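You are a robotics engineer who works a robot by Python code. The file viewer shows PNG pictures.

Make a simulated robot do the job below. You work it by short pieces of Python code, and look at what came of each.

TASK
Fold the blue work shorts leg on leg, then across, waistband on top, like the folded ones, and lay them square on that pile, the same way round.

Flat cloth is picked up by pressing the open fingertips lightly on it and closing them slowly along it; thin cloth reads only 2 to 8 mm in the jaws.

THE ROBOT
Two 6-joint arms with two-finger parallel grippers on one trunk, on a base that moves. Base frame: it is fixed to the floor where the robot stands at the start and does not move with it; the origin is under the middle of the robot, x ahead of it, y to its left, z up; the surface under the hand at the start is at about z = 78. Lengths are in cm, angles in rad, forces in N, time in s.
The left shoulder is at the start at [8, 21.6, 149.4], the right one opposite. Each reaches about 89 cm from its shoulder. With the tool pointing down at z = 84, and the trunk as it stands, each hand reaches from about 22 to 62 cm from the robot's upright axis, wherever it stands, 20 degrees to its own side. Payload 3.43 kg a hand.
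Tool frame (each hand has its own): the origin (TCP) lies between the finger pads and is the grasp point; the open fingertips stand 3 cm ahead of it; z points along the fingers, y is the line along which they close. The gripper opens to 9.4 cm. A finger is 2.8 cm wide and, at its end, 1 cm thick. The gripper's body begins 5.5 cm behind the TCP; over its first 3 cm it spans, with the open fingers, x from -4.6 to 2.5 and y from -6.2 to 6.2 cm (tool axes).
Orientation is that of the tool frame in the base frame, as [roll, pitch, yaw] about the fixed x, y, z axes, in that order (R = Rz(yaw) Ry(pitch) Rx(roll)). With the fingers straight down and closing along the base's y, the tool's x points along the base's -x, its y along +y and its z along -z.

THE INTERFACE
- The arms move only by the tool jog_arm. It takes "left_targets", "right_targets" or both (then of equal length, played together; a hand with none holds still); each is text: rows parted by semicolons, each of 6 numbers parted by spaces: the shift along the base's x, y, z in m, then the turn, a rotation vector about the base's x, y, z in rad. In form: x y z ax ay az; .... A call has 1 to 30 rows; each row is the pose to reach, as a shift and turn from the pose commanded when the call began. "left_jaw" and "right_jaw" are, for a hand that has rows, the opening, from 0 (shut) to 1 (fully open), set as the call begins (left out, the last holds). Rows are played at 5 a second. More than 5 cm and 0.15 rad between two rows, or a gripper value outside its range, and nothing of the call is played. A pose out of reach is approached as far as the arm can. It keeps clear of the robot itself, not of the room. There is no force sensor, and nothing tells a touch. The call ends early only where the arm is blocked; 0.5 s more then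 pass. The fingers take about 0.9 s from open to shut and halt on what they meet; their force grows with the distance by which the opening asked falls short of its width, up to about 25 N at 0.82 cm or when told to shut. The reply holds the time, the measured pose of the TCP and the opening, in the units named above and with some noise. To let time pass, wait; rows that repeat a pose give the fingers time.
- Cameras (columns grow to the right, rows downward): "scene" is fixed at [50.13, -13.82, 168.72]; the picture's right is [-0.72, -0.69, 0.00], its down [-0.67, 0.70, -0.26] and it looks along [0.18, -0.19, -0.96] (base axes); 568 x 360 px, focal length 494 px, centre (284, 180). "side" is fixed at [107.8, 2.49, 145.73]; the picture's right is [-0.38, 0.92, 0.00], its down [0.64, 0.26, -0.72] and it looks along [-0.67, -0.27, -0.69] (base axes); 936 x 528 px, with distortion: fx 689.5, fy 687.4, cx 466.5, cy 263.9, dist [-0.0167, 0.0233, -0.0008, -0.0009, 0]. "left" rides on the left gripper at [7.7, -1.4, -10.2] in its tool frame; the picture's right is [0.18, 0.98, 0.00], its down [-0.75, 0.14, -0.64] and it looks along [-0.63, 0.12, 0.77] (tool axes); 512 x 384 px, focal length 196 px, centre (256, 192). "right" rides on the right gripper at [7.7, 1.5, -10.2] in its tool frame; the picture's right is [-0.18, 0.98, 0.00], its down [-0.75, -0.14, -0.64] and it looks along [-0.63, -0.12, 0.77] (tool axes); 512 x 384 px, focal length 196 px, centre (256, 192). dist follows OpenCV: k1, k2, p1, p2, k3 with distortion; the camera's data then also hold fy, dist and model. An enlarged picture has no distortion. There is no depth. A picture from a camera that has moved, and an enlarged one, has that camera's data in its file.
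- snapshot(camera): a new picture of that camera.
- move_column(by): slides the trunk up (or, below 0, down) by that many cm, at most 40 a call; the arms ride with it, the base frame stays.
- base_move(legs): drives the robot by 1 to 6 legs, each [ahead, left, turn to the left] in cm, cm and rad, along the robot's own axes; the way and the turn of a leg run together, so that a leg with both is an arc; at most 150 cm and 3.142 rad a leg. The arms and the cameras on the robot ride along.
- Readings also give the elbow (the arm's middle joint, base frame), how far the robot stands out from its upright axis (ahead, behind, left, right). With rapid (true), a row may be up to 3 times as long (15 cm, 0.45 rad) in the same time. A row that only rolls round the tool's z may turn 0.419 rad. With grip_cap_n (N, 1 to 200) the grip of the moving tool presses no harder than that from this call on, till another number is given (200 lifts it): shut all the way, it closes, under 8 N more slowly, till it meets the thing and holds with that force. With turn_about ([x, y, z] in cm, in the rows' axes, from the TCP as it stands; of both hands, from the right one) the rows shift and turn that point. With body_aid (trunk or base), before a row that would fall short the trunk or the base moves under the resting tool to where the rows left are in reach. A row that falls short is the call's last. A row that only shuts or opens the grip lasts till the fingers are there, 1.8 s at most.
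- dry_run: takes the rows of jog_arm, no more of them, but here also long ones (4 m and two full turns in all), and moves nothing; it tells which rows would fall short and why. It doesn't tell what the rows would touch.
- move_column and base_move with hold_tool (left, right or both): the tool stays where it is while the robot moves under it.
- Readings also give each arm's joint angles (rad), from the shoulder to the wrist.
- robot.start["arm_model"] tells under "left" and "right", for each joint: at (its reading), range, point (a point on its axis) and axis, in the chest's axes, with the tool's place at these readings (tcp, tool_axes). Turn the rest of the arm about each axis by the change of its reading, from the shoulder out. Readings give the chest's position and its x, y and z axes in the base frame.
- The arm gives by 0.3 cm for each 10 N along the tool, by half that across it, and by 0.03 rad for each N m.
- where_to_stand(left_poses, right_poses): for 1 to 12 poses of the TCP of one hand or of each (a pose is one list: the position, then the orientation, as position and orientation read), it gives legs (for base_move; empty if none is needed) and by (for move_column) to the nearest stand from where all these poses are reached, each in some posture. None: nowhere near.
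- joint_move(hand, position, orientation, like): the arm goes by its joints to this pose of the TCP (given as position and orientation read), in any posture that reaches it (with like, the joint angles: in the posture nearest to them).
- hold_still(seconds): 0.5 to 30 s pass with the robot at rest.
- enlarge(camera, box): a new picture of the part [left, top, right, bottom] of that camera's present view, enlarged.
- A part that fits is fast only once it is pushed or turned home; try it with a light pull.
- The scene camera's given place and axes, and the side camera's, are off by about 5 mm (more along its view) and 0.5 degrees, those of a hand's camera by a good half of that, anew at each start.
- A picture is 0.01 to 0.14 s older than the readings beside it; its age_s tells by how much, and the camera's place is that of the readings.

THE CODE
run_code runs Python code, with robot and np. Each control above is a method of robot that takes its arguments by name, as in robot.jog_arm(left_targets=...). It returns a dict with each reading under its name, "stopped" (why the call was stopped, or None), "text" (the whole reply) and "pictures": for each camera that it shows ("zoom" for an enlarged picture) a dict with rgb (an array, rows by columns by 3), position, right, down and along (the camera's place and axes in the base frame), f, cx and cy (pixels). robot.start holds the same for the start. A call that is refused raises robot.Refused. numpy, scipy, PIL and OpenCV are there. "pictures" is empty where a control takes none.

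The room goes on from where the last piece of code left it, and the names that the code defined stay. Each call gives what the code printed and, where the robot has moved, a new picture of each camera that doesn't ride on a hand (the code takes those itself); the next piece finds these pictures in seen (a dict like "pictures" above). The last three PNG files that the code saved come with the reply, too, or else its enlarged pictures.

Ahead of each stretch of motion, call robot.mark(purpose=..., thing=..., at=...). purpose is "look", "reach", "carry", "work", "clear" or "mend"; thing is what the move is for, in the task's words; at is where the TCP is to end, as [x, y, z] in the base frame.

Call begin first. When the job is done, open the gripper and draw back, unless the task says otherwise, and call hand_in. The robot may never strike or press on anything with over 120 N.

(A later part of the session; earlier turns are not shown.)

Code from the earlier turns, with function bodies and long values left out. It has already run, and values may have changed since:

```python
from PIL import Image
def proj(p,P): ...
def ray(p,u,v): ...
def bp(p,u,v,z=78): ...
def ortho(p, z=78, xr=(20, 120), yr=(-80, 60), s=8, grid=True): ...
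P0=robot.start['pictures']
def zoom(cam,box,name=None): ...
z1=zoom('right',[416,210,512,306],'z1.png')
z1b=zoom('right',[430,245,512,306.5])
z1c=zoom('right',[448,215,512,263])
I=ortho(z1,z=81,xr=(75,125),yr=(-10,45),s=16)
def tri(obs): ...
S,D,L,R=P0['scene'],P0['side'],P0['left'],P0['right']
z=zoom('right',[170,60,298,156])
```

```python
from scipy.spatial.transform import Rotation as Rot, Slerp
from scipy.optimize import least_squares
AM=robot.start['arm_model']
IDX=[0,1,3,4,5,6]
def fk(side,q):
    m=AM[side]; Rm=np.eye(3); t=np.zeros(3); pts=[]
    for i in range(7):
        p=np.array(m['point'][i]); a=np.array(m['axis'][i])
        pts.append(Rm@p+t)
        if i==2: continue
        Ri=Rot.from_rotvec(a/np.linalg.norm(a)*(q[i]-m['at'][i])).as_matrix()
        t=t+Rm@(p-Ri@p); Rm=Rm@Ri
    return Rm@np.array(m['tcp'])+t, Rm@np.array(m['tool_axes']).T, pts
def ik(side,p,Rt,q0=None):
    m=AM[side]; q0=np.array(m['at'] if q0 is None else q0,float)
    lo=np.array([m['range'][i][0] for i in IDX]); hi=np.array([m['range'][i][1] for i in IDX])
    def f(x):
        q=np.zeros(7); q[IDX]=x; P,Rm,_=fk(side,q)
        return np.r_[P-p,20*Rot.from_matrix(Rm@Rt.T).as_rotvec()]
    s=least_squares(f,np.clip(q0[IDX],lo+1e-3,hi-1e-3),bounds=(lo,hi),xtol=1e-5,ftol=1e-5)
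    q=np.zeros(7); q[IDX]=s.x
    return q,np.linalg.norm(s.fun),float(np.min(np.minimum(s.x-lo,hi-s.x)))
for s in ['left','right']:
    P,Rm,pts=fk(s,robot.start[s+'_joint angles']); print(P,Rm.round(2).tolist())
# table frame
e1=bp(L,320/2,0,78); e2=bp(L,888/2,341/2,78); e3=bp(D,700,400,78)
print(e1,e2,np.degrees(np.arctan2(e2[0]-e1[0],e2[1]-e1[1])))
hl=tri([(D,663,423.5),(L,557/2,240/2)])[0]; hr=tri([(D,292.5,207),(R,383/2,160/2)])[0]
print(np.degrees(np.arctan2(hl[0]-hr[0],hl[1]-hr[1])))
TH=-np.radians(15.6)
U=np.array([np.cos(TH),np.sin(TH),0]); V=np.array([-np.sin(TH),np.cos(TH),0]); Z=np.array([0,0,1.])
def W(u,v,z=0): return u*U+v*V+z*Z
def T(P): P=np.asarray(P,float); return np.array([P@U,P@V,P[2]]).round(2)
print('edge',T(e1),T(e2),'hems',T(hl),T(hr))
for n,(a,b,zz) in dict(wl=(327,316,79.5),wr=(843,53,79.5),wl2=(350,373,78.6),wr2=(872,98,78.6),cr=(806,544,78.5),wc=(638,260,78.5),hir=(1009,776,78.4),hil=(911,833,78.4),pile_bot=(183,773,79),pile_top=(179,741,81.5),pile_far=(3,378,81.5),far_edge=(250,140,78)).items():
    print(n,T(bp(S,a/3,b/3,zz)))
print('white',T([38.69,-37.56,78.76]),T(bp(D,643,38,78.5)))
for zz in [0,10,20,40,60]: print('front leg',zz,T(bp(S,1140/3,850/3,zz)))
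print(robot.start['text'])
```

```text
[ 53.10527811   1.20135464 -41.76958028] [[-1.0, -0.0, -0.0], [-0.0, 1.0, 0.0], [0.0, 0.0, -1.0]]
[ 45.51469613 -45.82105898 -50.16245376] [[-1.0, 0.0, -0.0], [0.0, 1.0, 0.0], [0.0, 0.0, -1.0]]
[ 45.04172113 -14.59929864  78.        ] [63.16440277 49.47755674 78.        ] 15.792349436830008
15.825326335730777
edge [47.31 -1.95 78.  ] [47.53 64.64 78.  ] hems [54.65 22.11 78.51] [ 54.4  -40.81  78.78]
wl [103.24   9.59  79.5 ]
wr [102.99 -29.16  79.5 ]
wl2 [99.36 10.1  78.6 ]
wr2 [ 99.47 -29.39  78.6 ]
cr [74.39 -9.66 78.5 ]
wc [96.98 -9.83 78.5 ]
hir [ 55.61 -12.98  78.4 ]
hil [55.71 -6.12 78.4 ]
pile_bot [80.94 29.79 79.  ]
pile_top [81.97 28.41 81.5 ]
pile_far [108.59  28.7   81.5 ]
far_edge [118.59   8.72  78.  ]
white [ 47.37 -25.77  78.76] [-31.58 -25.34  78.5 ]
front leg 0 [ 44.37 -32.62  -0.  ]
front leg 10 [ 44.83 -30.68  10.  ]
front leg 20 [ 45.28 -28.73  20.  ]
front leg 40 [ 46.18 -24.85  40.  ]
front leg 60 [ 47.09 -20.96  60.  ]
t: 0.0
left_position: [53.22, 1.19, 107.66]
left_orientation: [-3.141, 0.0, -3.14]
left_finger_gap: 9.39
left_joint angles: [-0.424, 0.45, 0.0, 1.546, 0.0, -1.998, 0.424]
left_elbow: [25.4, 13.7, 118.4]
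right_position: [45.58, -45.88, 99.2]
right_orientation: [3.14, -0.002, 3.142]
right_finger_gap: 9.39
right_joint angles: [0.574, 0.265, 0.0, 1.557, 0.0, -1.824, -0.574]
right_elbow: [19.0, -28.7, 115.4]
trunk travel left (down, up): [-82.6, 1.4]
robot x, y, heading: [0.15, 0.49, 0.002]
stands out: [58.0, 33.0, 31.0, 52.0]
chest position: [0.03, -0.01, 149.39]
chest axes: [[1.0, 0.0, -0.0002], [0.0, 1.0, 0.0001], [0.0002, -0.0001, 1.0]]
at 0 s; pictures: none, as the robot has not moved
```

```python
R0=np.array([[-1,0,0],[0,1,0],[0,0,-1.]])
def Rz(a): return Rot.from_rotvec([0,0,a]).as_matrix()
def tool(yaw=0,fwd=0,side=0):
    # degrees, table frame. yaw: turn about z; fwd: fingers lean to point ahead (about closing axis); side: fingers lean to point to the left
    return Rz(TH+np.radians(yaw))@Rot.from_rotvec([np.radians(side),0,0]).as_matrix()@Rot.from_rotvec([0,-np.radians(fwd),0]).as_matrix()@R0
def rpy(Rm): return Rot.from_matrix(Rm).as_euler('xyz').tolist()
def pose(p,Rm): return [float(x) for x in p]+rpy(Rm)
def stand_of(r):
    x,y,h=0,0,0
    for a,l,t in r['legs']:
        if abs(t)>1e-6 and (abs(a)+abs(l))>0:
            dx=(a*np.sin(t)-l*(1-np.cos(t)))/t; dy=(a*(1-np.cos(t))+l*np.sin(t))/t
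        else: dx,dy=a,l
        x+=dx*np.cos(h)-dy*np.sin(h); y+=dx*np.sin(h)+dy*np.cos(h); h+=t
    return T([x,y,0])[:2],np.degrees(h-TH)
for lp,rp in [([pose(W(101,-27,81),tool())],[pose(W(57,-38,81),tool())]),
              ([pose(W(101,8,81),tool())],[pose(W(101,-8,81),tool())]),
              ([pose(W(110,8,81),tool())],[pose(W(110,-8,81),tool())]),
              ([pose(W(101,-27,81),tool()),pose(W(101,8,81),tool())],[pose(W(57,-38,81),tool()),pose(W(57,20,81),tool())]),
              ([pose(W(107,31,86),tool(-90))],[pose(W(85,31,86),tool(-90))])]:
    try:
        r=robot.where_to_stand(left_poses=lp,right_poses=rp); print(r['text'])
        if r.get('legs'): print(stand_of(r))
    except Exception as e: print('ERR',e)
print(T(bp(D,928,300,0)),T(bp(D,935,255,0)))
```

```text
legs: [[22.5, 0.0, 0.0], [0.0, 0.0, -1.571]]
by: -40.0
(array([21.67,  6.05]), np.float64(-74.41166961505233))
legs: [[37.5, 0.0, 0.0], [0.0, 0.0, -0.262]]
by: -30.0
(array([36.12, 10.08]), np.float64(0.5885057675724306))
legs: None
by: None
legs: None
by: None
legs: [[37.5, 7.5, 0.0], [0.0, 0.0, -0.524]]
by: -30.0
(array([34.1 , 17.31]), np.float64(-14.42298846485514))
[-87.66  53.02   0.  ] [-109.95   50.26    0.  ]
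at 0 s; pictures: scene, side
```

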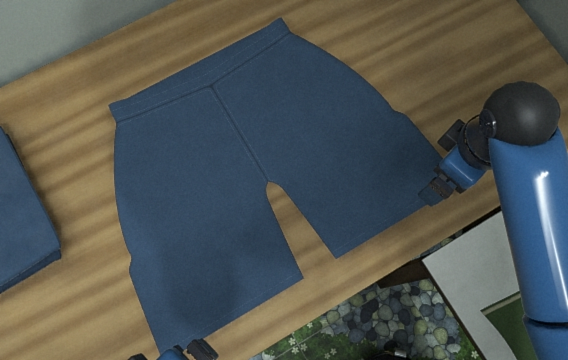

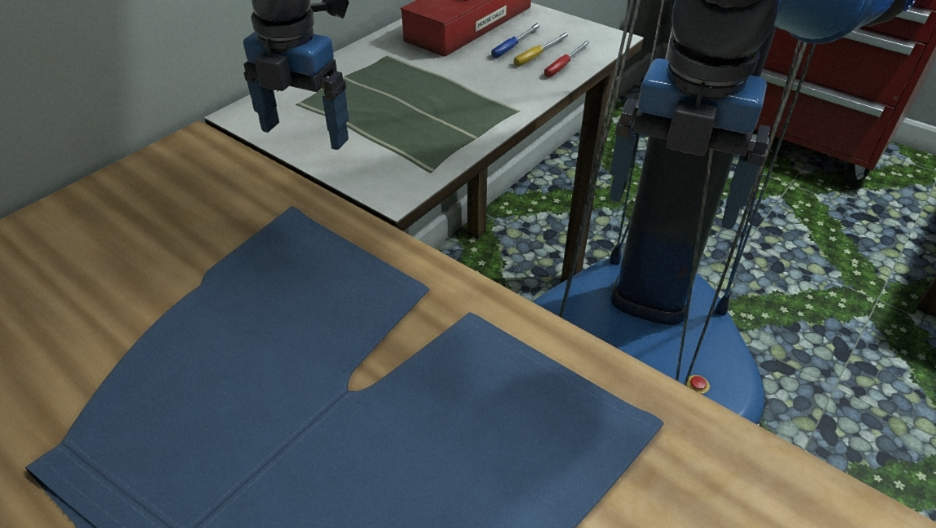

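```python
tests=[([pose(W(30,-88,100),tool(-90))],None),
       ([pose(W(20,-95,100),tool(-90))],None),
       ([pose(W(10,110,100),tool(90))],None),
       ([pose(W(10,120,100),tool(90))],None),
       ([pose(W(104,8,81),tool())],[pose(W(104,-8,81),tool())]),
       ([pose(W(107,8,81),tool())],[pose(W(107,-8,81),tool())]),
       ([pose(W(107,8,121),tool())],[pose(W(107,-8,121),tool())]),
       ([pose(W(101,-12,81),tool())],[pose(W(101,-28,81),tool())]),
       ([pose(W(101,-27,81),tool())],[pose(W(101,-47,81),tool())]),
       ([pose(W(101,50,81),tool())],[pose(W(101,30,81),tool())]),
       ]
for lp,rp in tests:
    try:
        r=robot.where_to_stand(left_poses=lp,right_poses=rp) if rp else robot.where_to_stand(left_poses=lp)
        print(T(lp[0][:3]),r['legs'],r['by'],stand_of(r) if r.get('legs') else '')
    except Exception as e: print('ERR',e)
```

```text
[ 30. -88. 100.] None None 
[ 20. -95. 100.] None None 
[ 10. 110. 100.] [[22.5, 37.5, 0.0]] 0.0 (array([11.59, 42.17]), np.float64(15.6))
[ 10. 120. 100.] [[30.0, 45.0, 0.0]] 0.0 (array([16.79, 51.41]), np.float64(15.6))
[104.   8.  81.] None None 
[107.   8.  81.] None None 
[107.   8. 121.] None None 
[101. -12.  81.] None None 
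[101. -27.  81.] None None 
[101.  50.  81.] None None
at 0 s; pictures: scene, side
```

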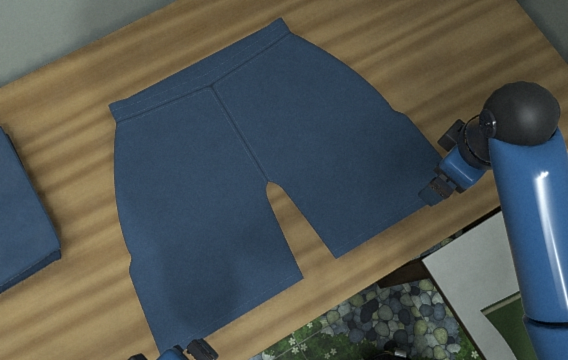

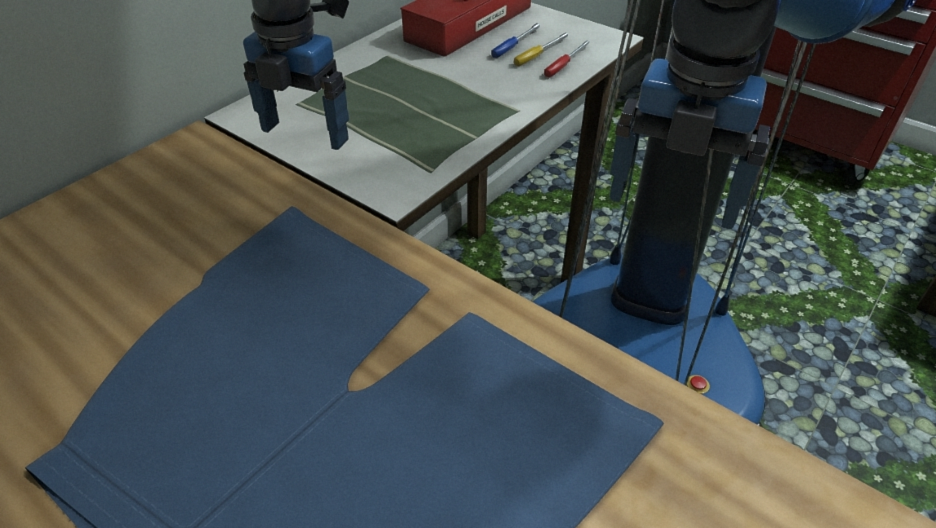

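```python
z=zoom('side',[500,0,860,400]); zc=z; Image.fromarray(z['rgb']).resize((1872,1056),Image.LANCZOS).save('a.png')
print({k:v for k,v in z.items() if k!='rgb'})
```

```text
{'position': array([107.8 ,   2.49, 145.73]), 'right': array([-0.3802,  0.9249,  0.    ]), 'down': array([ 0.6389,  0.2626, -0.7231]), 'along': array([-0.6688, -0.2749, -0.6908]), 'f': 900.4, 'cx': 311.6, 'cy': 346.3, 'age_s': 0.113}
at 0 s; pictures: a.png
```

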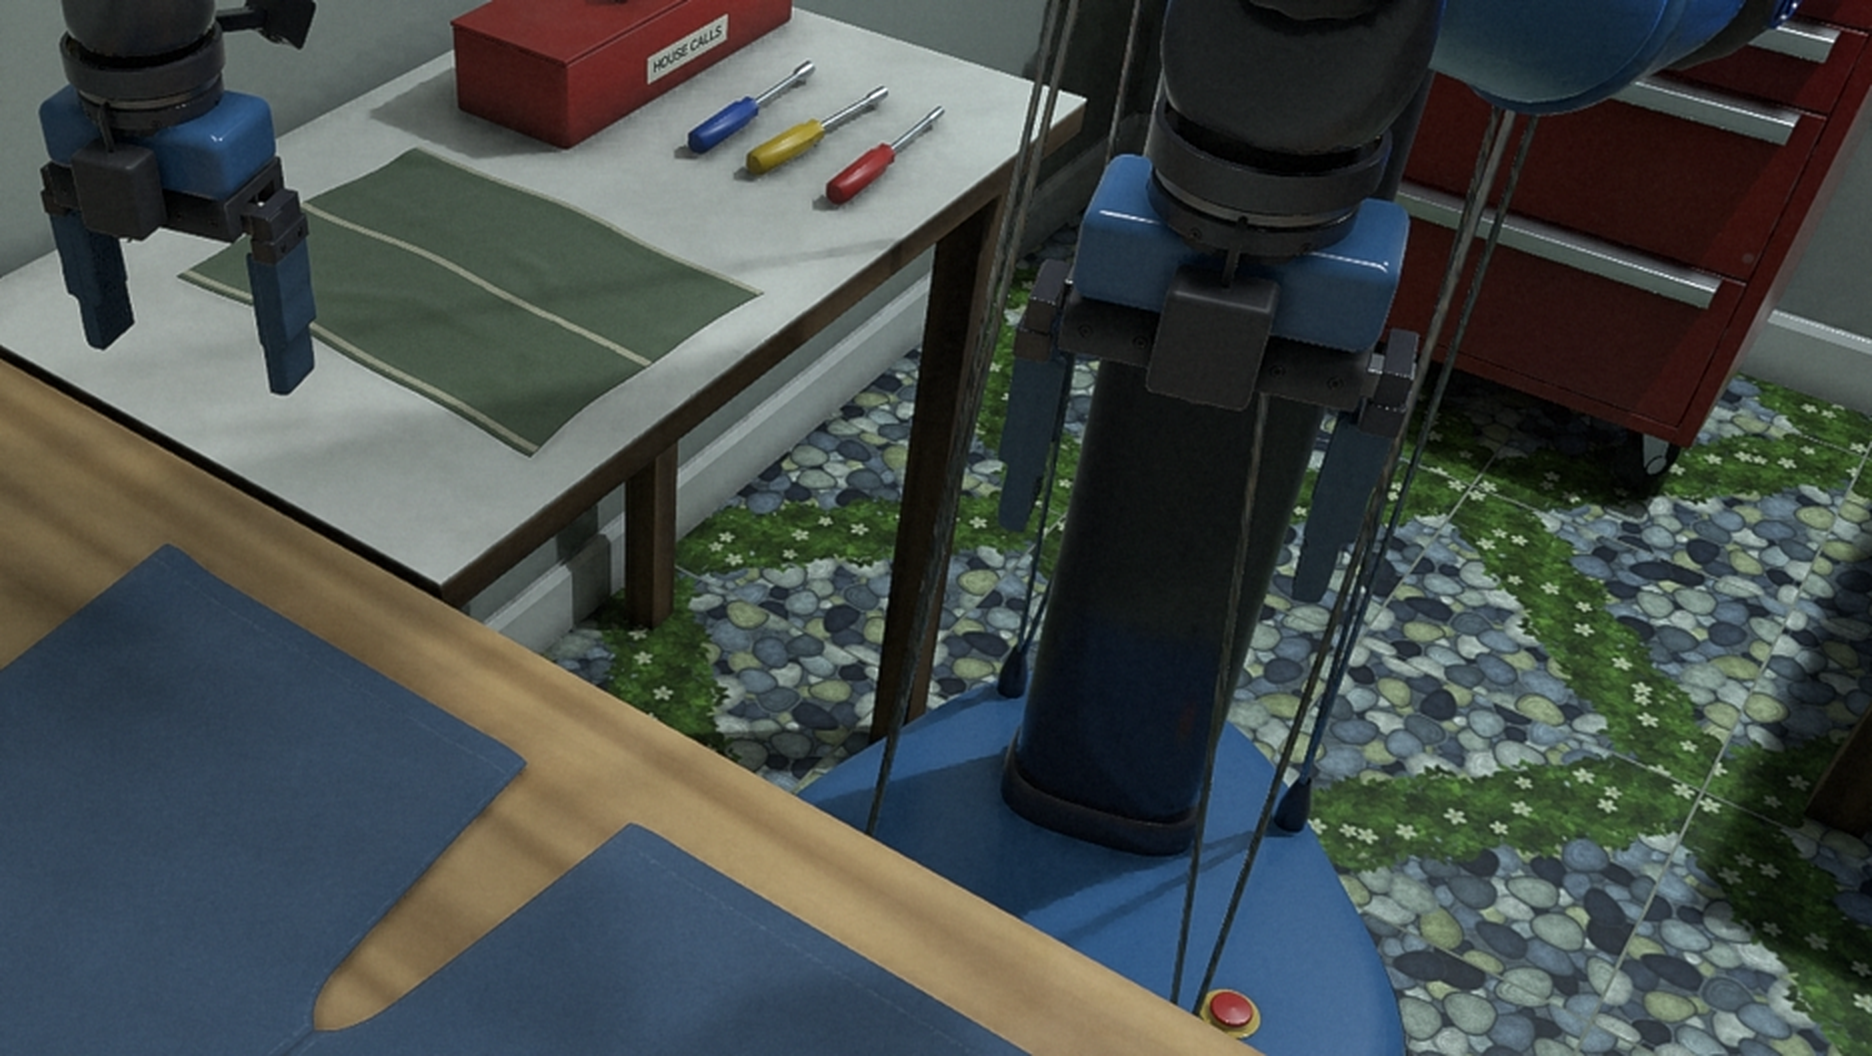

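```python
TH=-np.radians(15.7)
U=np.array([np.cos(TH),np.sin(TH),0]); V=np.array([-np.sin(TH),np.cos(TH),0])
def chest(ur,vr,h,zs): return W(ur,vr,zs),Rz(TH+np.radians(h))
def segd(a,b,c,d,n=12):
    t=np.linspace(0,1,n)[:,None]; A=a+(b-a)*t; B=c+(d-c)*t
    return np.min(np.linalg.norm(A[:,None]-B[None],axis=-1))
def caps(side,q,C):
    P,Rm,pts=fk(side,q); c,Rc=C; w=lambda p:c+Rc@p
    y=Rm[:,1]; zt=Rm[:,2]; xt=Rm[:,0]
    return [(w(pts[0]),w(pts[1]),7.5),(w(pts[1]),w(pts[3]),6.5),(w(pts[3]),w(pts[5]),6),(w(pts[5]),w(P-8*zt),4.8),
            (w(P-8*zt-4*y),w(P-8*zt+4*y),3.5),(w(P-8*zt),w(P+2*zt),2.5),(w(P-11*zt),w(P-11*zt+8*xt),2.5)]
def solve(C,side,p,Rt,q0=None):
    c,Rc=C; return ik(side,Rc.T@(np.array(p)-c),Rc.T@Rt,q0)
def check(C,lp,rp,verbose=True,q0=(None,None)):
    ql,el,ml=solve(C,'left',*lp,q0[0]); qr,er,mr=solve(C,'right',*rp,q0[1])
    cl=caps('left',ql,C); cr=caps('right',qr,C)
    gap=min(segd(a,b,c,d)-r1-r2 for a,b,r1 in cl for c,d,r2 in cr)
    if verbose: print(f"L err {el:.1f} m {ml:.2f} q{ql[IDX].round(2)} elz {cl[2][0][2]:.0f}| R err {er:.1f} m {mr:.2f} q{qr[IDX].round(2)} elz {cr[2][0][2]:.0f}| gap {gap:.1f}")
    return ql,qr
def tip(u,v,z,Rm): return W(u,v,z)-3*Rm[:,2],Rm
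vc=-9.55
for st,dv in [((28,4,-42,126),25),((28,5,-45,124),24),((29,4,-38,127),25)]:
    print(st)
    C=chest(*st); C2=chest(st[0],st[1]+dv,st[2],st[3])
    Lr=tool(0,18); Rr=tool(0,10); Rr2=tool(0,30)
    check(C,tip(100,-28,85,Lr),tip(57.5,-39,85,Rr))
    check(C,tip(100,-28,78,Lr),tip(57.5,-39,78,Rr))
    check(C,tip(100,vc-12,87,Lr),tip(57.5,vc-12,95,Rr2))
    check(C2,tip(100,vc+12,87,Lr),tip(57.5,vc+12,95,Rr2))
    check(C2,tip(100,8,80,Lr),tip(57.5,19,80,Rr))
    check(C2,tip(100,10,86,Lr),tip(57.5,21,86,tool(0,20)))
```

```text
(28, 4, -42, 126)
L err 0.0 m 0.47 q[-0.03  0.85  0.91 -0.22 -1.53  0.75] elz 105| R err 1.2 m 0.00 q[-0.16  0.23  1.98  0.11 -2.01 -0.51] elz 92| gap 23.1
L err 0.0 m 0.63 q[-0.03  0.87  0.66 -0.22 -1.31  0.8 ] elz 105| R err 0.0 m 0.15 q[-0.16  0.17  1.84  0.1  -1.86 -0.53] elz 91| gap 23.3
L err 0.0 m 0.30 q[ 0.05  0.71  1.24 -0.2  -1.7   0.63] elz 101| R err 0.8 m 0.00 q[-0.57  0.05  2.51  0.09 -2.01 -0.1 ] elz 90| gap 12.8
L err 0.0 m 0.32 q[ 0.03  0.73  1.2  -0.2  -1.69  0.65] elz 102| R err 0.8 m 0.00 q[-0.54  0.05  2.51  0.11 -2.01 -0.12] elz 90| gap 13.2
L err 0.0 m 0.43 q[ 0.11  0.58  1.25 -0.18 -1.57  0.6 ] elz 98| R err 0.0 m 0.07 q[-1.06  0.08  2.03 -0.06 -1.94  0.3 ] elz 90| gap 1.6
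L err 0.0 m 0.25 q[ 0.14  0.59  1.43 -0.18 -1.75  0.53] elz 98| R err 0.0 m 0.05 q[-1.15  0.07  2.21 -0.15 -1.96  0.34] elz 90| gap 2.7
(28, 5, -45, 124)
L err 0.0 m 0.40 q[ 0.01  0.84  0.99 -0.22 -1.6   0.74] elz 103| R err 1.9 m 0.00 q[-0.2   0.28  1.96  0.11 -2.01 -0.52] elz 90| gap 22.8
L err 0.0 m 0.61 q[ 0.01  0.83  0.8  -0.22 -1.4   0.78] elz 102| R err 0.0 m 0.10 q[-0.2   0.24  1.82  0.1  -1.91 -0.54] elz 90| gap 23.3
L err 0.0 m 0.24 q[ 0.1   0.72  1.3  -0.2  -1.76  0.63] elz 99| R err 1.8 m 0.00 q[-0.58  0.1   2.5   0.12 -2.01 -0.12] elz 88| gap 13.0
L err 0.0 m 0.24 q[ 0.1   0.72  1.3  -0.2  -1.76  0.63] elz 99| R err 1.8 m 0.00 q[-0.58  0.1   2.5   0.12 -2.01 -0.12] elz 88| gap 13.0
L err 0.0 m 0.36 q[ 0.18  0.56  1.35 -0.18 -1.65  0.57] elz 95| R err 0.0 m 0.01 q[-1.09  0.13  2.03 -0.06 -1.99  0.27] elz 89| gap 1.1
L err 0.0 m 0.18 q[ 0.21  0.58  1.51 -0.18 -1.82  0.51] elz 96| R err 0.1 m 0.00 q[-1.18  0.12  2.22 -0.15 -2.01  0.31] elz 89| gap 2.2
(29, 4, -38, 127)
L err 0.0 m 0.53 q[-0.12  0.89  0.81 -0.22 -1.47  0.78] elz 107| R err 1.0 m 0.00 q[-0.07  0.15  2.04  0.11 -2.01 -0.53] elz 92| gap 23.7
L err 0.0 m 0.43 q[-0.12  0.95  0.47 -0.24 -1.2   0.85] elz 109| R err 0.0 m 0.16 q[-0.07  0.1   1.89  0.1  -1.85 -0.56] elz 91| gap 23.9
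L err 0.0 m 0.34 q[-0.04  0.73  1.18 -0.2  -1.66  0.66] elz 102| R err 0.5 m 0.00 q[-0.51 -0.02  2.57  0.09 -2.01 -0.1 ] elz 91| gap 13.4
L err 0.0 m 0.36 q[-0.06  0.75  1.14 -0.21 -1.65  0.68] elz 103| R err 0.5 m 0.00 q[-0.47 -0.02  2.57  0.11 -2.01 -0.12] elz 91| gap 13.9
L err 0.0 m 0.47 q[ 0.02  0.6   1.19 -0.19 -1.54  0.63] elz 99| R err 0.0 m 0.09 q[-1.02  0.01  2.07 -0.07 -1.92  0.33] elz 91| gap 2.4
L err 0.0 m 0.29 q[ 0.05  0.6   1.38 -0.18 -1.72  0.56] elz 99| R err 0.0 m 0.07 q[-1.13  0.    2.25 -0.17 -1.94  0.38] elz 91| gap 3.7
at 0 s; pictures: none, as the robot has not moved
```

```python
z=zoom('left',[300,75,385,139]); Image.fromarray(z['rgb']).resize((1024,768),Image.LANCZOS).save('a.png'); zl=z
z=zoom('scene',[350,235,480,320]); Image.fromarray(z['rgb']).resize((1136,720),Image.LANCZOS).save('b.png'); zs_=z
for st,dv,ly,lt in [((28,4,-42,132),27,-10,22),((28,4,-45,132),26,-10,20),((29,5,-45,134),26,-10,22)]:
    print(st)
    C=chest(*st); C2=chest(st[0],st[1]+dv,st[2],st[3])
    Lr=tool(ly,lt); Rr=tool(0,8); Rr2=tool(0,25)
    check(C,tip(100,-28,85,Lr),tip(57.5,-39,85,Rr))
    check(C,tip(100,-28,78,Lr),tip(57.5,-39,78,Rr))
    check(C,tip(100,vc-13,87,Lr),tip(57.5,vc-13,95,Rr2))
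    check(C2,tip(100,vc+13,87,Lr),tip(57.5,vc+13,95,Rr2))
    check(C2,tip(100,8,80,Lr),tip(57.5,19,80,tool(0,15)))
    check(C2,tip(100,10,86,Lr),tip(57.5,21,86,tool(0,20)))
```

```text
(28, 4, -42, 132)
L err 0.0 m 0.68 q[-0.03  0.76  0.89 -0.22 -1.32  0.61] elz 108| R err 0.0 m 0.09 q[-0.18  0.2   1.84  0.08 -1.92 -0.53] elz 97| gap 22.7
L err 0.0 m 0.47 q[-0.03  0.84  0.51 -0.24 -1.04  0.68] elz 110| R err 0.0 m 0.30 q[-0.18  0.16  1.67  0.07 -1.71 -0.54] elz 97| gap 23.0
L err 0.0 m 0.53 q[ 0.04  0.62  1.19 -0.19 -1.48  0.5 ] elz 105| R err 0.0 m 0.06 q[-0.55  0.01  2.37  0.08 -1.95 -0.14] elz 96| gap 12.7
L err 0.0 m 0.54 q[ 0.03  0.64  1.15 -0.19 -1.46  0.52] elz 105| R err 0.0 m 0.05 q[-0.52  0.01  2.37  0.1  -1.95 -0.16] elz 96| gap 13.1
L err 0.0 m 0.69 q[ 0.09  0.54  1.12 -0.18 -1.31  0.48] elz 103| R err 0.0 m 0.35 q[-1.02 -0.04  1.95 -0.07 -1.66  0.27] elz 96| gap 4.5
L err 0.0 m 0.50 q[ 0.12  0.51  1.35 -0.16 -1.51  0.42] elz 102| R err 0.0 m 0.25 q[-1.09 -0.03  2.12 -0.12 -1.76  0.32] elz 96| gap 4.0
(28, 4, -45, 132)
L err 0.0 m 0.63 q[ 0.04  0.74  0.93 -0.19 -1.38  0.58] elz 108| R err 0.0 m 0.10 q[-0.23  0.23  1.79  0.08 -1.91 -0.52] elz 98| gap 22.9
L err 0.0 m 0.57 q[ 0.04  0.79  0.61 -0.21 -1.11  0.64] elz 109| R err 0.0 m 0.31 q[-0.23  0.19  1.63  0.07 -1.7  -0.54] elz 97| gap 23.2
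L err 0.0 m 0.48 q[ 0.11  0.61  1.22 -0.17 -1.52  0.49] elz 104| R err 0.0 m 0.06 q[-0.59  0.04  2.34  0.09 -1.95 -0.14] elz 96| gap 12.6
L err 0.0 m 0.48 q[ 0.11  0.61  1.22 -0.17 -1.52  0.49] elz 104| R err 0.0 m 0.06 q[-0.59  0.04  2.34  0.09 -1.95 -0.14] elz 96| gap 12.6
L err 0.0 m 0.64 q[ 0.17  0.5   1.18 -0.15 -1.37  0.44] elz 102| R err 0.0 m 0.35 q[-1.08 -0.01  1.92 -0.07 -1.65  0.27] elz 96| gap 3.9
L err 0.0 m 0.44 q[ 0.21  0.49  1.4  -0.14 -1.56  0.38] elz 102| R err 0.0 m 0.25 q[-1.15  0.    2.08 -0.12 -1.75  0.32] elz 96| gap 3.4
(29, 5, -45, 134)
L err 0.0 m 0.70 q[ 0.    0.71  0.91 -0.22 -1.3   0.63] elz 109| R err 0.0 m 0.15 q[-0.2   0.21  1.76  0.08 -1.85 -0.56] elz 99| gap 23.0
L err 0.0 m 0.48 q[ 0.    0.8   0.51 -0.26 -1.01  0.71] elz 111| R err 0.0 m 0.37 q[-0.2   0.17  1.58  0.08 -1.64 -0.58] elz 99| gap 23.4
L err 0.0 m 0.55 q[ 0.08  0.58  1.21 -0.19 -1.45  0.53] elz 106| R err 0.0 m 0.13 q[-0.55 -0.02  2.33  0.1  -1.88 -0.18] elz 98| gap 13.3
L err 0.0 m 0.55 q[ 0.08  0.58  1.21 -0.19 -1.45  0.53] elz 106| R err 0.0 m 0.13 q[-0.55 -0.02  2.33  0.1  -1.88 -0.18] elz 98| gap 13.3
L err 0.0 m 0.72 q[ 0.14  0.48  1.16 -0.18 -1.29  0.49] elz 103| R err 0.0 m 0.41 q[-1.06 -0.06  1.9  -0.07 -1.59  0.26] elz 98| gap 4.7
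L err 0.0 m 0.52 q[ 0.17  0.45  1.39 -0.16 -1.49  0.42] elz 103| R err 0.0 m 0.32 q[-1.13 -0.05  2.07 -0.12 -1.69  0.31] elz 98| gap 4.3
at 0 s; pictures: a.png, b.png
```

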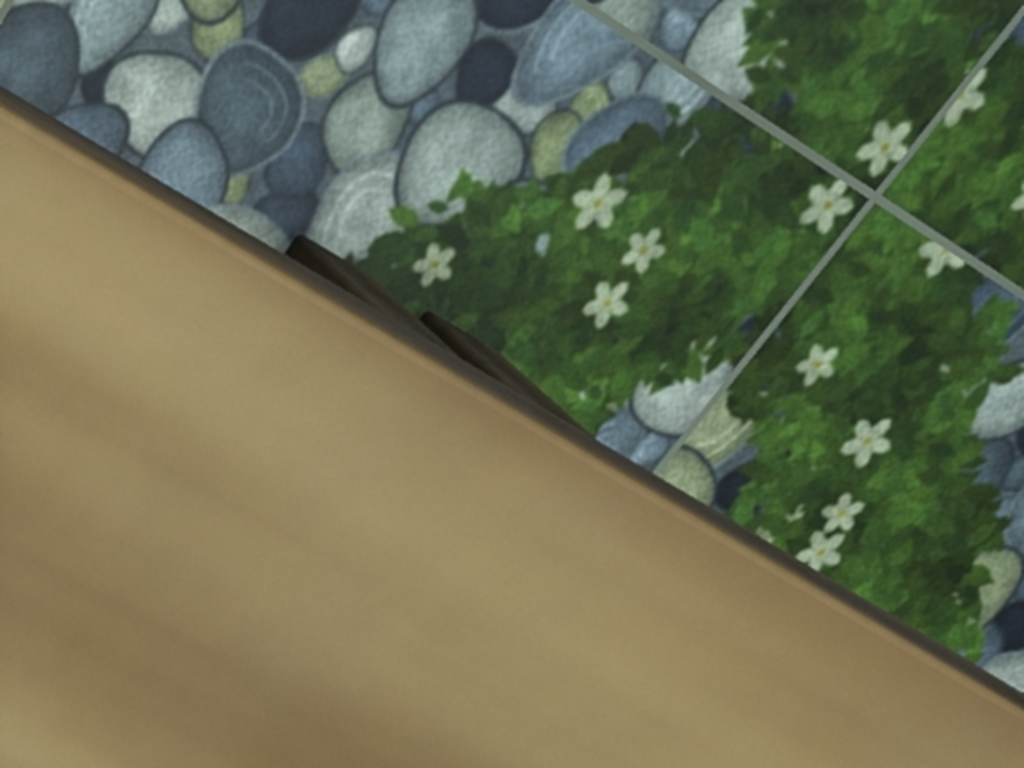

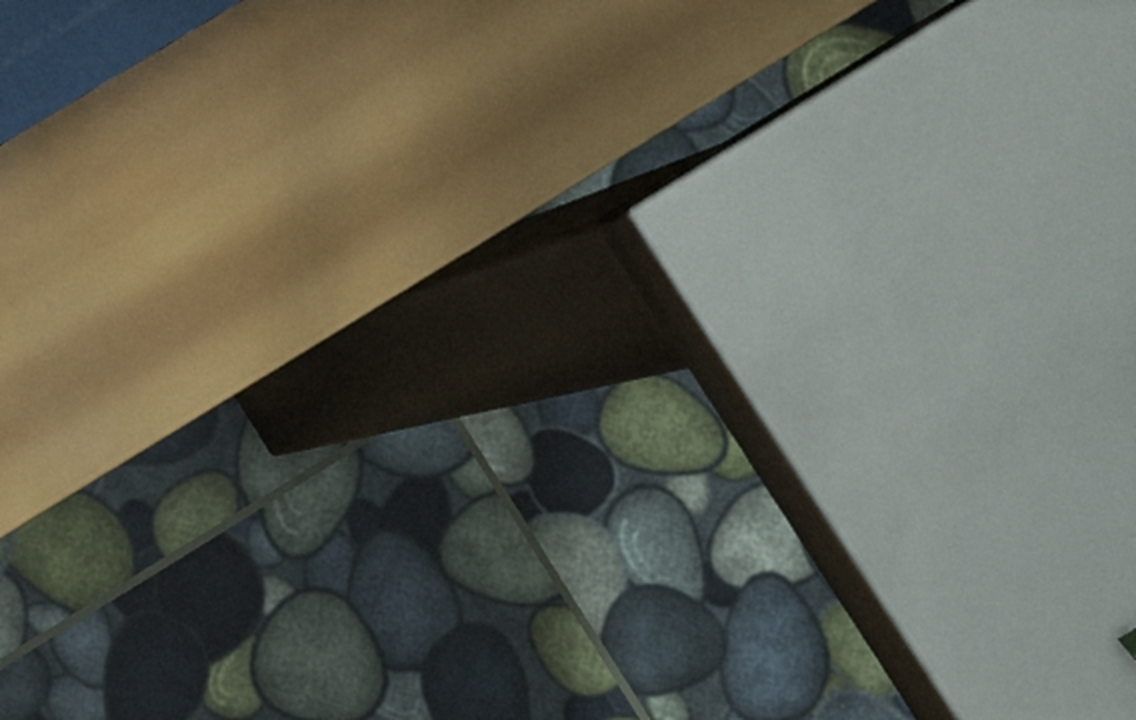

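```python
print('left leg foot',T(bp(zl,300/2,237/2,0)),T(bp(zl,430/2,312/2,0)))
print('white leg foot',T(bp(zs_,273/2,455/2,0)),T(bp(zs_,238/2,398/2,0)))
print('white rear far leg',T(bp(zc,655/2,628/2,0)))
print('base outline'); 
for zz in [12,18,24]:
    print(zz,[bp(zc,a/2,b/2,zz)[:2].round(0).tolist() for a,b in [(1400,1040),(1385,980),(1340,880),(1240,735),(800,792),(880,740),(990,692)]])
```

```text
left leg foot [52.41 58.78  0.  ] [52.29 66.37  0.  ]
white leg foot [ 42.93 -31.62   0.  ] [ 45.48 -31.64   0.  ]
white rear far leg [-28.38 -66.41   0.  ]
base outline
12 [[-6.0, 31.0], [-13.0, 29.0], [-24.0, 24.0], [-40.0, 12.0], [-15.0, -29.0], [-25.0, -23.0], [-37.0, -14.0]]
18 [[-1.0, 29.0], [-7.0, 28.0], [-18.0, 23.0], [-34.0, 11.0], [-9.0, -27.0], [-19.0, -22.0], [-30.0, -14.0]]
24 [[4.0, 28.0], [-2.0, 26.0], [-12.0, 22.0], [-27.0, 11.0], [-4.0, -26.0], [-13.0, -21.0], [-24.0, -13.0]]
at 0 s; pictures: none, as the robot has not moved
```

```python
ST={'r':robot.start}; CMD={}
def meas(side,r=None):
    r=r or ST['r']
    return np.array(r[side+'_position'],float),Rot.from_euler('xyz',r[side+'_orientation']).as_matrix()
def sync(sides=('left','right')):
    for s in sides: CMD[s]=meas(s)
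sync()
def report(r):
    ST['r']=r
    o=[f"t {r['t']} stopped {r['stopped']}"]
    for s in ['left','right']:
        p,Rm=meas(s,r); tp=p+3*Rm[:,2]
        o.append(f" {s}: tip {T(tp)} gap {r[s+'_finger_gap']} dcmd {(p-CMD[s][0]).round(2)} ang {np.degrees(Rot.from_matrix(Rm@CMD[s][1].T).magnitude()):.1f} q {r[s+'_joint angles']}")
    b=r['robot x, y, heading']; o.append(f" base {T([b[0],b[1],0])[:2]} h {np.degrees(b[2]-TH):.1f} chest {T(r['chest position'])}")
    print('\n'.join(o))
def path(side,wps,n,ease=True,smooth=True):
    # wps: list of (p,R) after the present commanded pose; n rows spread by arc length
    from scipy.interpolate import PchipInterpolator
    pts=[CMD[side]]+list(wps)
    P=np.array([p for p,_ in pts]); RR=Rot.from_matrix(np.array([r for _,r in pts]))
    d=[max(np.linalg.norm(P[i+1]-P[i]),30*(RR[i+1]*RR[i].inv()).magnitude(),1e-3) for i in range(len(P)-1)]
    s=np.r_[0,np.cumsum(d)]; s/=s[-1]
    t=np.arange(1,n+1)/n
    if ease: t=0.5*t+0.5*(3*t**2-2*t**3)
    t=np.clip(t,0,1)
    Pi=PchipInterpolator(s,P)(t) if smooth else np.stack([np.interp(t,s,P[:,k]) for k in range(3)],1)
    Ri=Slerp(s,RR)(t).as_matrix()
    return list(zip(Pi,Ri))
def rows(side,poses):
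    p0,R_=CMD[side]; out=[]; pp,Rp=p0,R_
    for p,Rm in poses:
        assert np.linalg.norm(p-pp)<4.95 and Rot.from_matrix(Rm@Rp.T).magnitude()<0.148,(side,np.linalg.norm(p-pp),Rot.from_matrix(Rm@Rp.T).magnitude())
        pp,Rp=p,Rm
        out.append(' '.join(f"{x:.5f}" for x in np.r_[(p-p0)/100,Rot.from_matrix(Rm@R_.T).as_rotvec()]))
    return '; '.join(out)
def go(left=None,right=None,lj=None,rj=None,dry=False,**kw):
    a={}
    if left is not None: a['left_targets']=rows('left',left)
    if right is not None: a['right_targets']=rows('right',right)
    if dry:
        r=robot.dry_run(**a); print(r['text']); return r
    if lj is not None: a['left_jaw']=float(np.clip(lj/9.4,0,1))
    if rj is not None: a['right_jaw']=float(np.clip(rj/9.4,0,1))
    r=robot.jog_arm(**a,**kw)
    if left is not None: CMD['left']=left[-1]
    if right is not None: CMD['right']=right[-1]
    report(r)
    if r['stopped']: print(r['text'])
    return r
def leg_to(ur,vr,h):
    x,y,hh=ST['r']['robot x, y, heading']; c=ST['r']['chest position']
    Rc=np.array(ST['r']['chest axes']).T; hh=np.arctan2(Rc[1,0],Rc[0,0])
    d=Rz(-hh)@(W(ur,vr)-np.array([c[0],c[1],0])); t=TH+np.radians(h)-hh
    if abs(t)<1e-4: return [float(d[0]),float(d[1]),0.]
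    M=np.array([[np.sin(t),-(1-np.cos(t))],[1-np.cos(t),np.sin(t)]])/t
    a,l=np.linalg.solve(M,d[:2]); return [float(a),float(l),float(t)]
S1=(28,4,-42,132)
C1=chest(*S1); C0=(np.array([0.03,-0.01,149.39]),np.eye(3))
def carry(ps,Ca,Cb):
    p,Rm=ps; return Cb[0]+Cb[1]@Ca[1].T@(p-Ca[0]),Cb[1]@Ca[1].T@Rm
Lr=tool(-10,22); Rr=tool(0,8)
lh=carry(tip(99,-28,85,Lr),C1,C0); rh=carry(tip(57.5,-39,84,Rr),C1,C0)
print(lh[0],rh[0],leg_to(*S1[:3]))
pl=path('left',[lh],12); pr=path('right',[rh],12)
go(pl,pr,dry=True)
```

```text
[ 73.25240879  23.12210489 105.17155156] [ 50.41511112 -12.50524955 104.36080421] [27.47087199376578, 10.706132142803519, -1.007054978400728]
every row is in reach
at 0 s; pictures: scene, side
```

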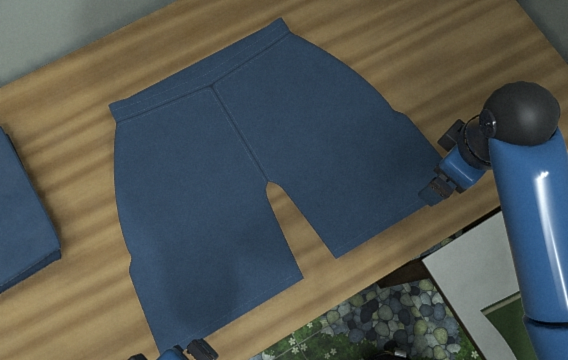

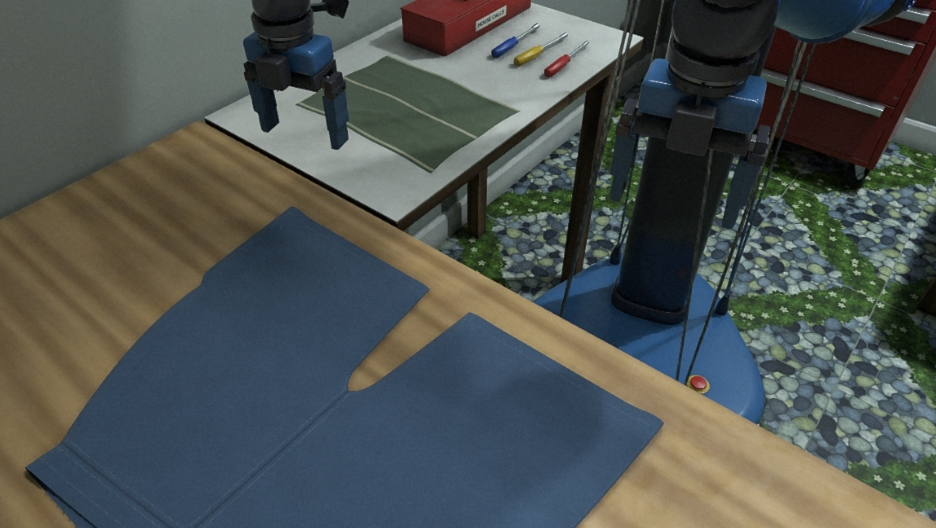

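```python
S1=(28.5,4,-45,131); C1=chest(*S1); C2=chest(S1[0],S1[1]+26.5,S1[2],S1[3])
Lr=tool(-4,22); Rr=tool(0,8)
check(C1,tip(100,-28,78,Lr),tip(57.5,-39,78,Rr))
check(C1,tip(100,vc-13,87,Lr),tip(57.5,vc-13,95,tool(0,27)))
check(C2,tip(100,8,80,tool(0,22)),tip(57.5,19,80,tool(0,15)))
lh=carry(tip(99,-28,85,Lr),C1,C0); rh=carry(tip(57.5,-39,84,Rr),C1,C0)
pl=path('left',[lh],12); pr=path('right',[rh],12)
robot.mark(purpose="reach",thing="blue work shorts: waist and hem corners of the right leg",at=[float(x) for x in W(100,-28,81)])
r=go(pl,pr,lj=5.0,rj=5.0)
pL1=robot.snapshot(camera='left')['pictures']['left']
Image.fromarray(pL1['rgb']).resize((1024,768),Image.LANCZOS).save('a.png')
ortho(pL1,z=81.5,xr=(70,125),yr=(-15,50),s=14).save('b.png')
```

```text
L err 0.0 m 0.67 q[ 0.01  0.75  0.71 -0.27 -1.17  0.77] elz 107| R err 0.0 m 0.27 q[-0.23  0.18  1.67  0.08 -1.73 -0.54] elz 96| gap 22.3
L err 0.0 m 0.46 q[ 0.08  0.6   1.27 -0.22 -1.55  0.6 ] elz 103| R err 0.0 m 0.07 q[-0.58  0.02  2.39  0.1  -1.94 -0.14] elz 95| gap 12.6
L err 0.0 m 0.60 q[ 0.13  0.5   1.2  -0.23 -1.4   0.66] elz 101| R err 0.0 m 0.32 q[-1.07 -0.02  1.96 -0.07 -1.69  0.26] elz 95| gap 3.7
t 3.0 stopped None
 left: tip [ 62.43  45.82 103.47] gap 5.04 dcmd [-0.01  0.    0.08] ang 0.2 q [0.0, 0.688, 0.0, 1.045, -0.248, -1.44, 0.71]
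 right: tip [ 51.69   4.27 102.39] gap 5.02 dcmd [-0.03  0.02 -0.  ] ang 0.1 q [-0.225, 0.222, 0.0, 1.81, 0.082, -1.911, -0.529]
 base [0.01 0.51] h 15.8 chest [ 2.0000e-02 -3.0000e-02  1.4939e+02]
at 3 s; pictures: scene, side, a.png, b.png
```

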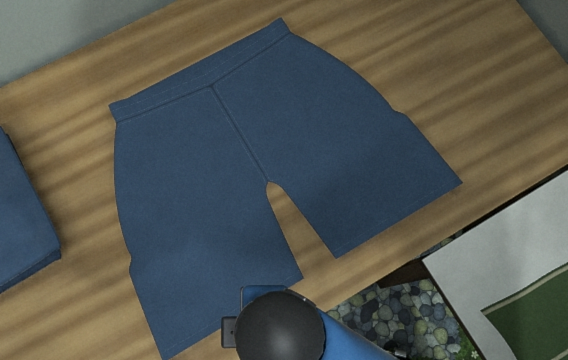

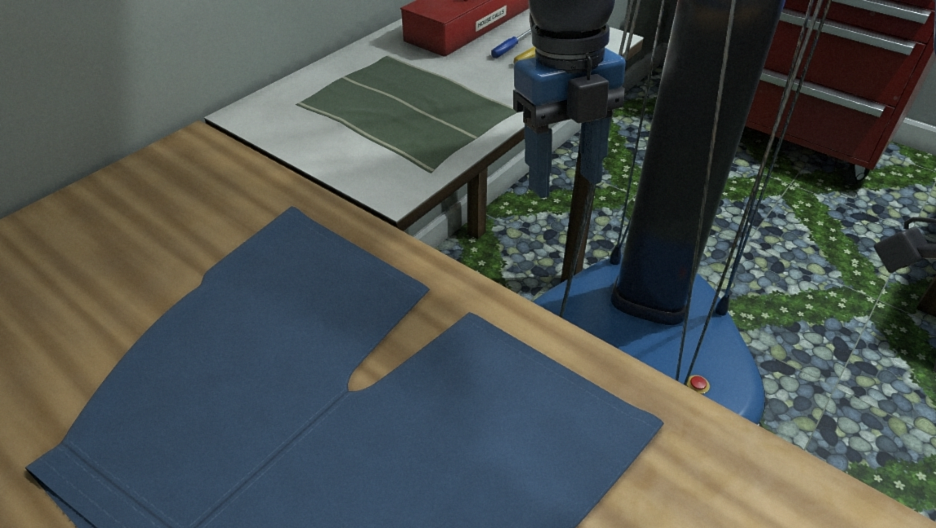

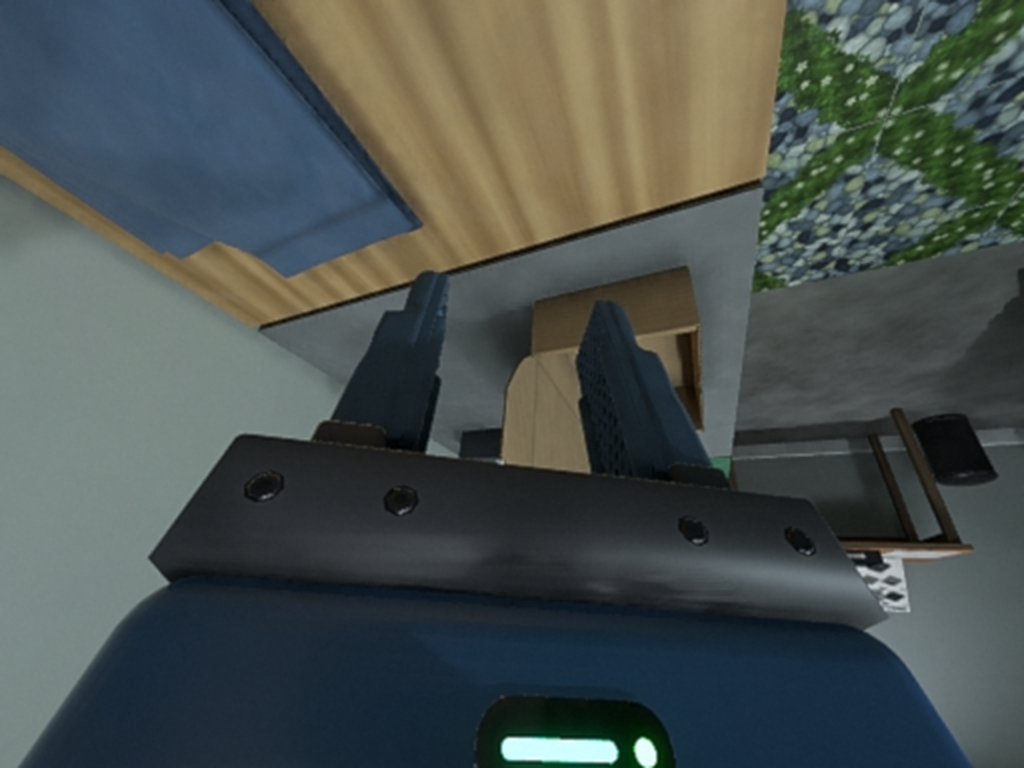

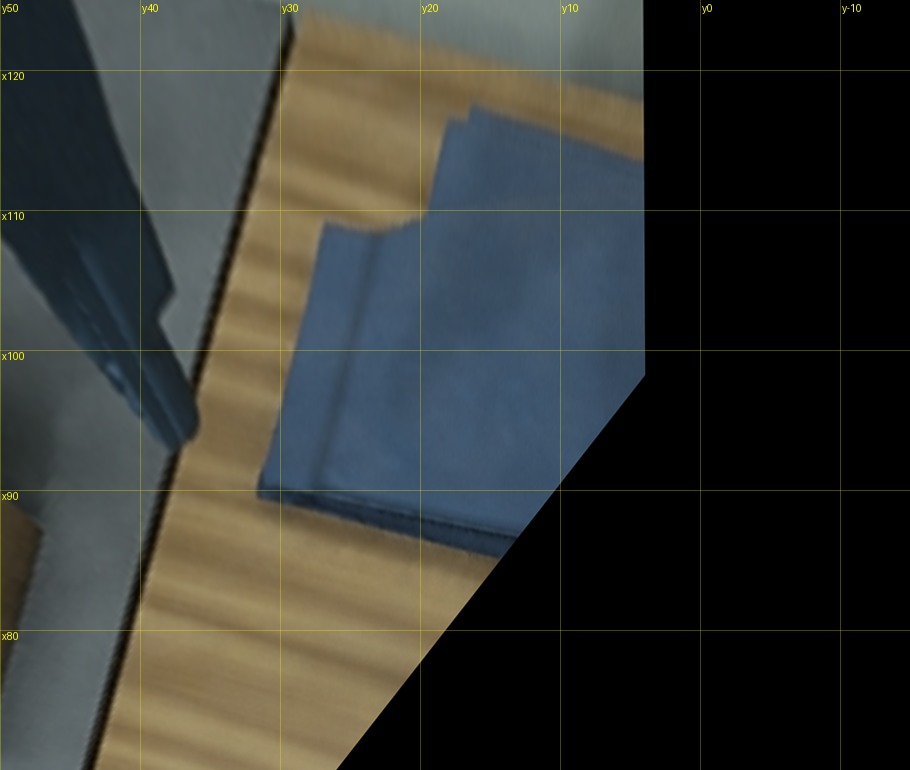

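```python
pa=zoom('left',[0,0,224,168]); Image.fromarray(pa['rgb']).resize((1280,960),Image.LANCZOS).save('a.png')
pb=zoom('left',[70,85,160,152.5]); Image.fromarray(pb['rgb']).resize((1024,768),Image.LANCZOS).save('b.png')
pR1=robot.snapshot(camera='right')['pictures']['right']
Image.fromarray(pR1['rgb']).resize((1024,768),Image.LANCZOS).save('c.png')
print(T(pa['position']),T(pR1['position']))
```

```text
[ 57.01  34.97 112.74] [ 45.69  -3.3  114.31]
at 3 s; pictures: a.png, b.png, c.png
```

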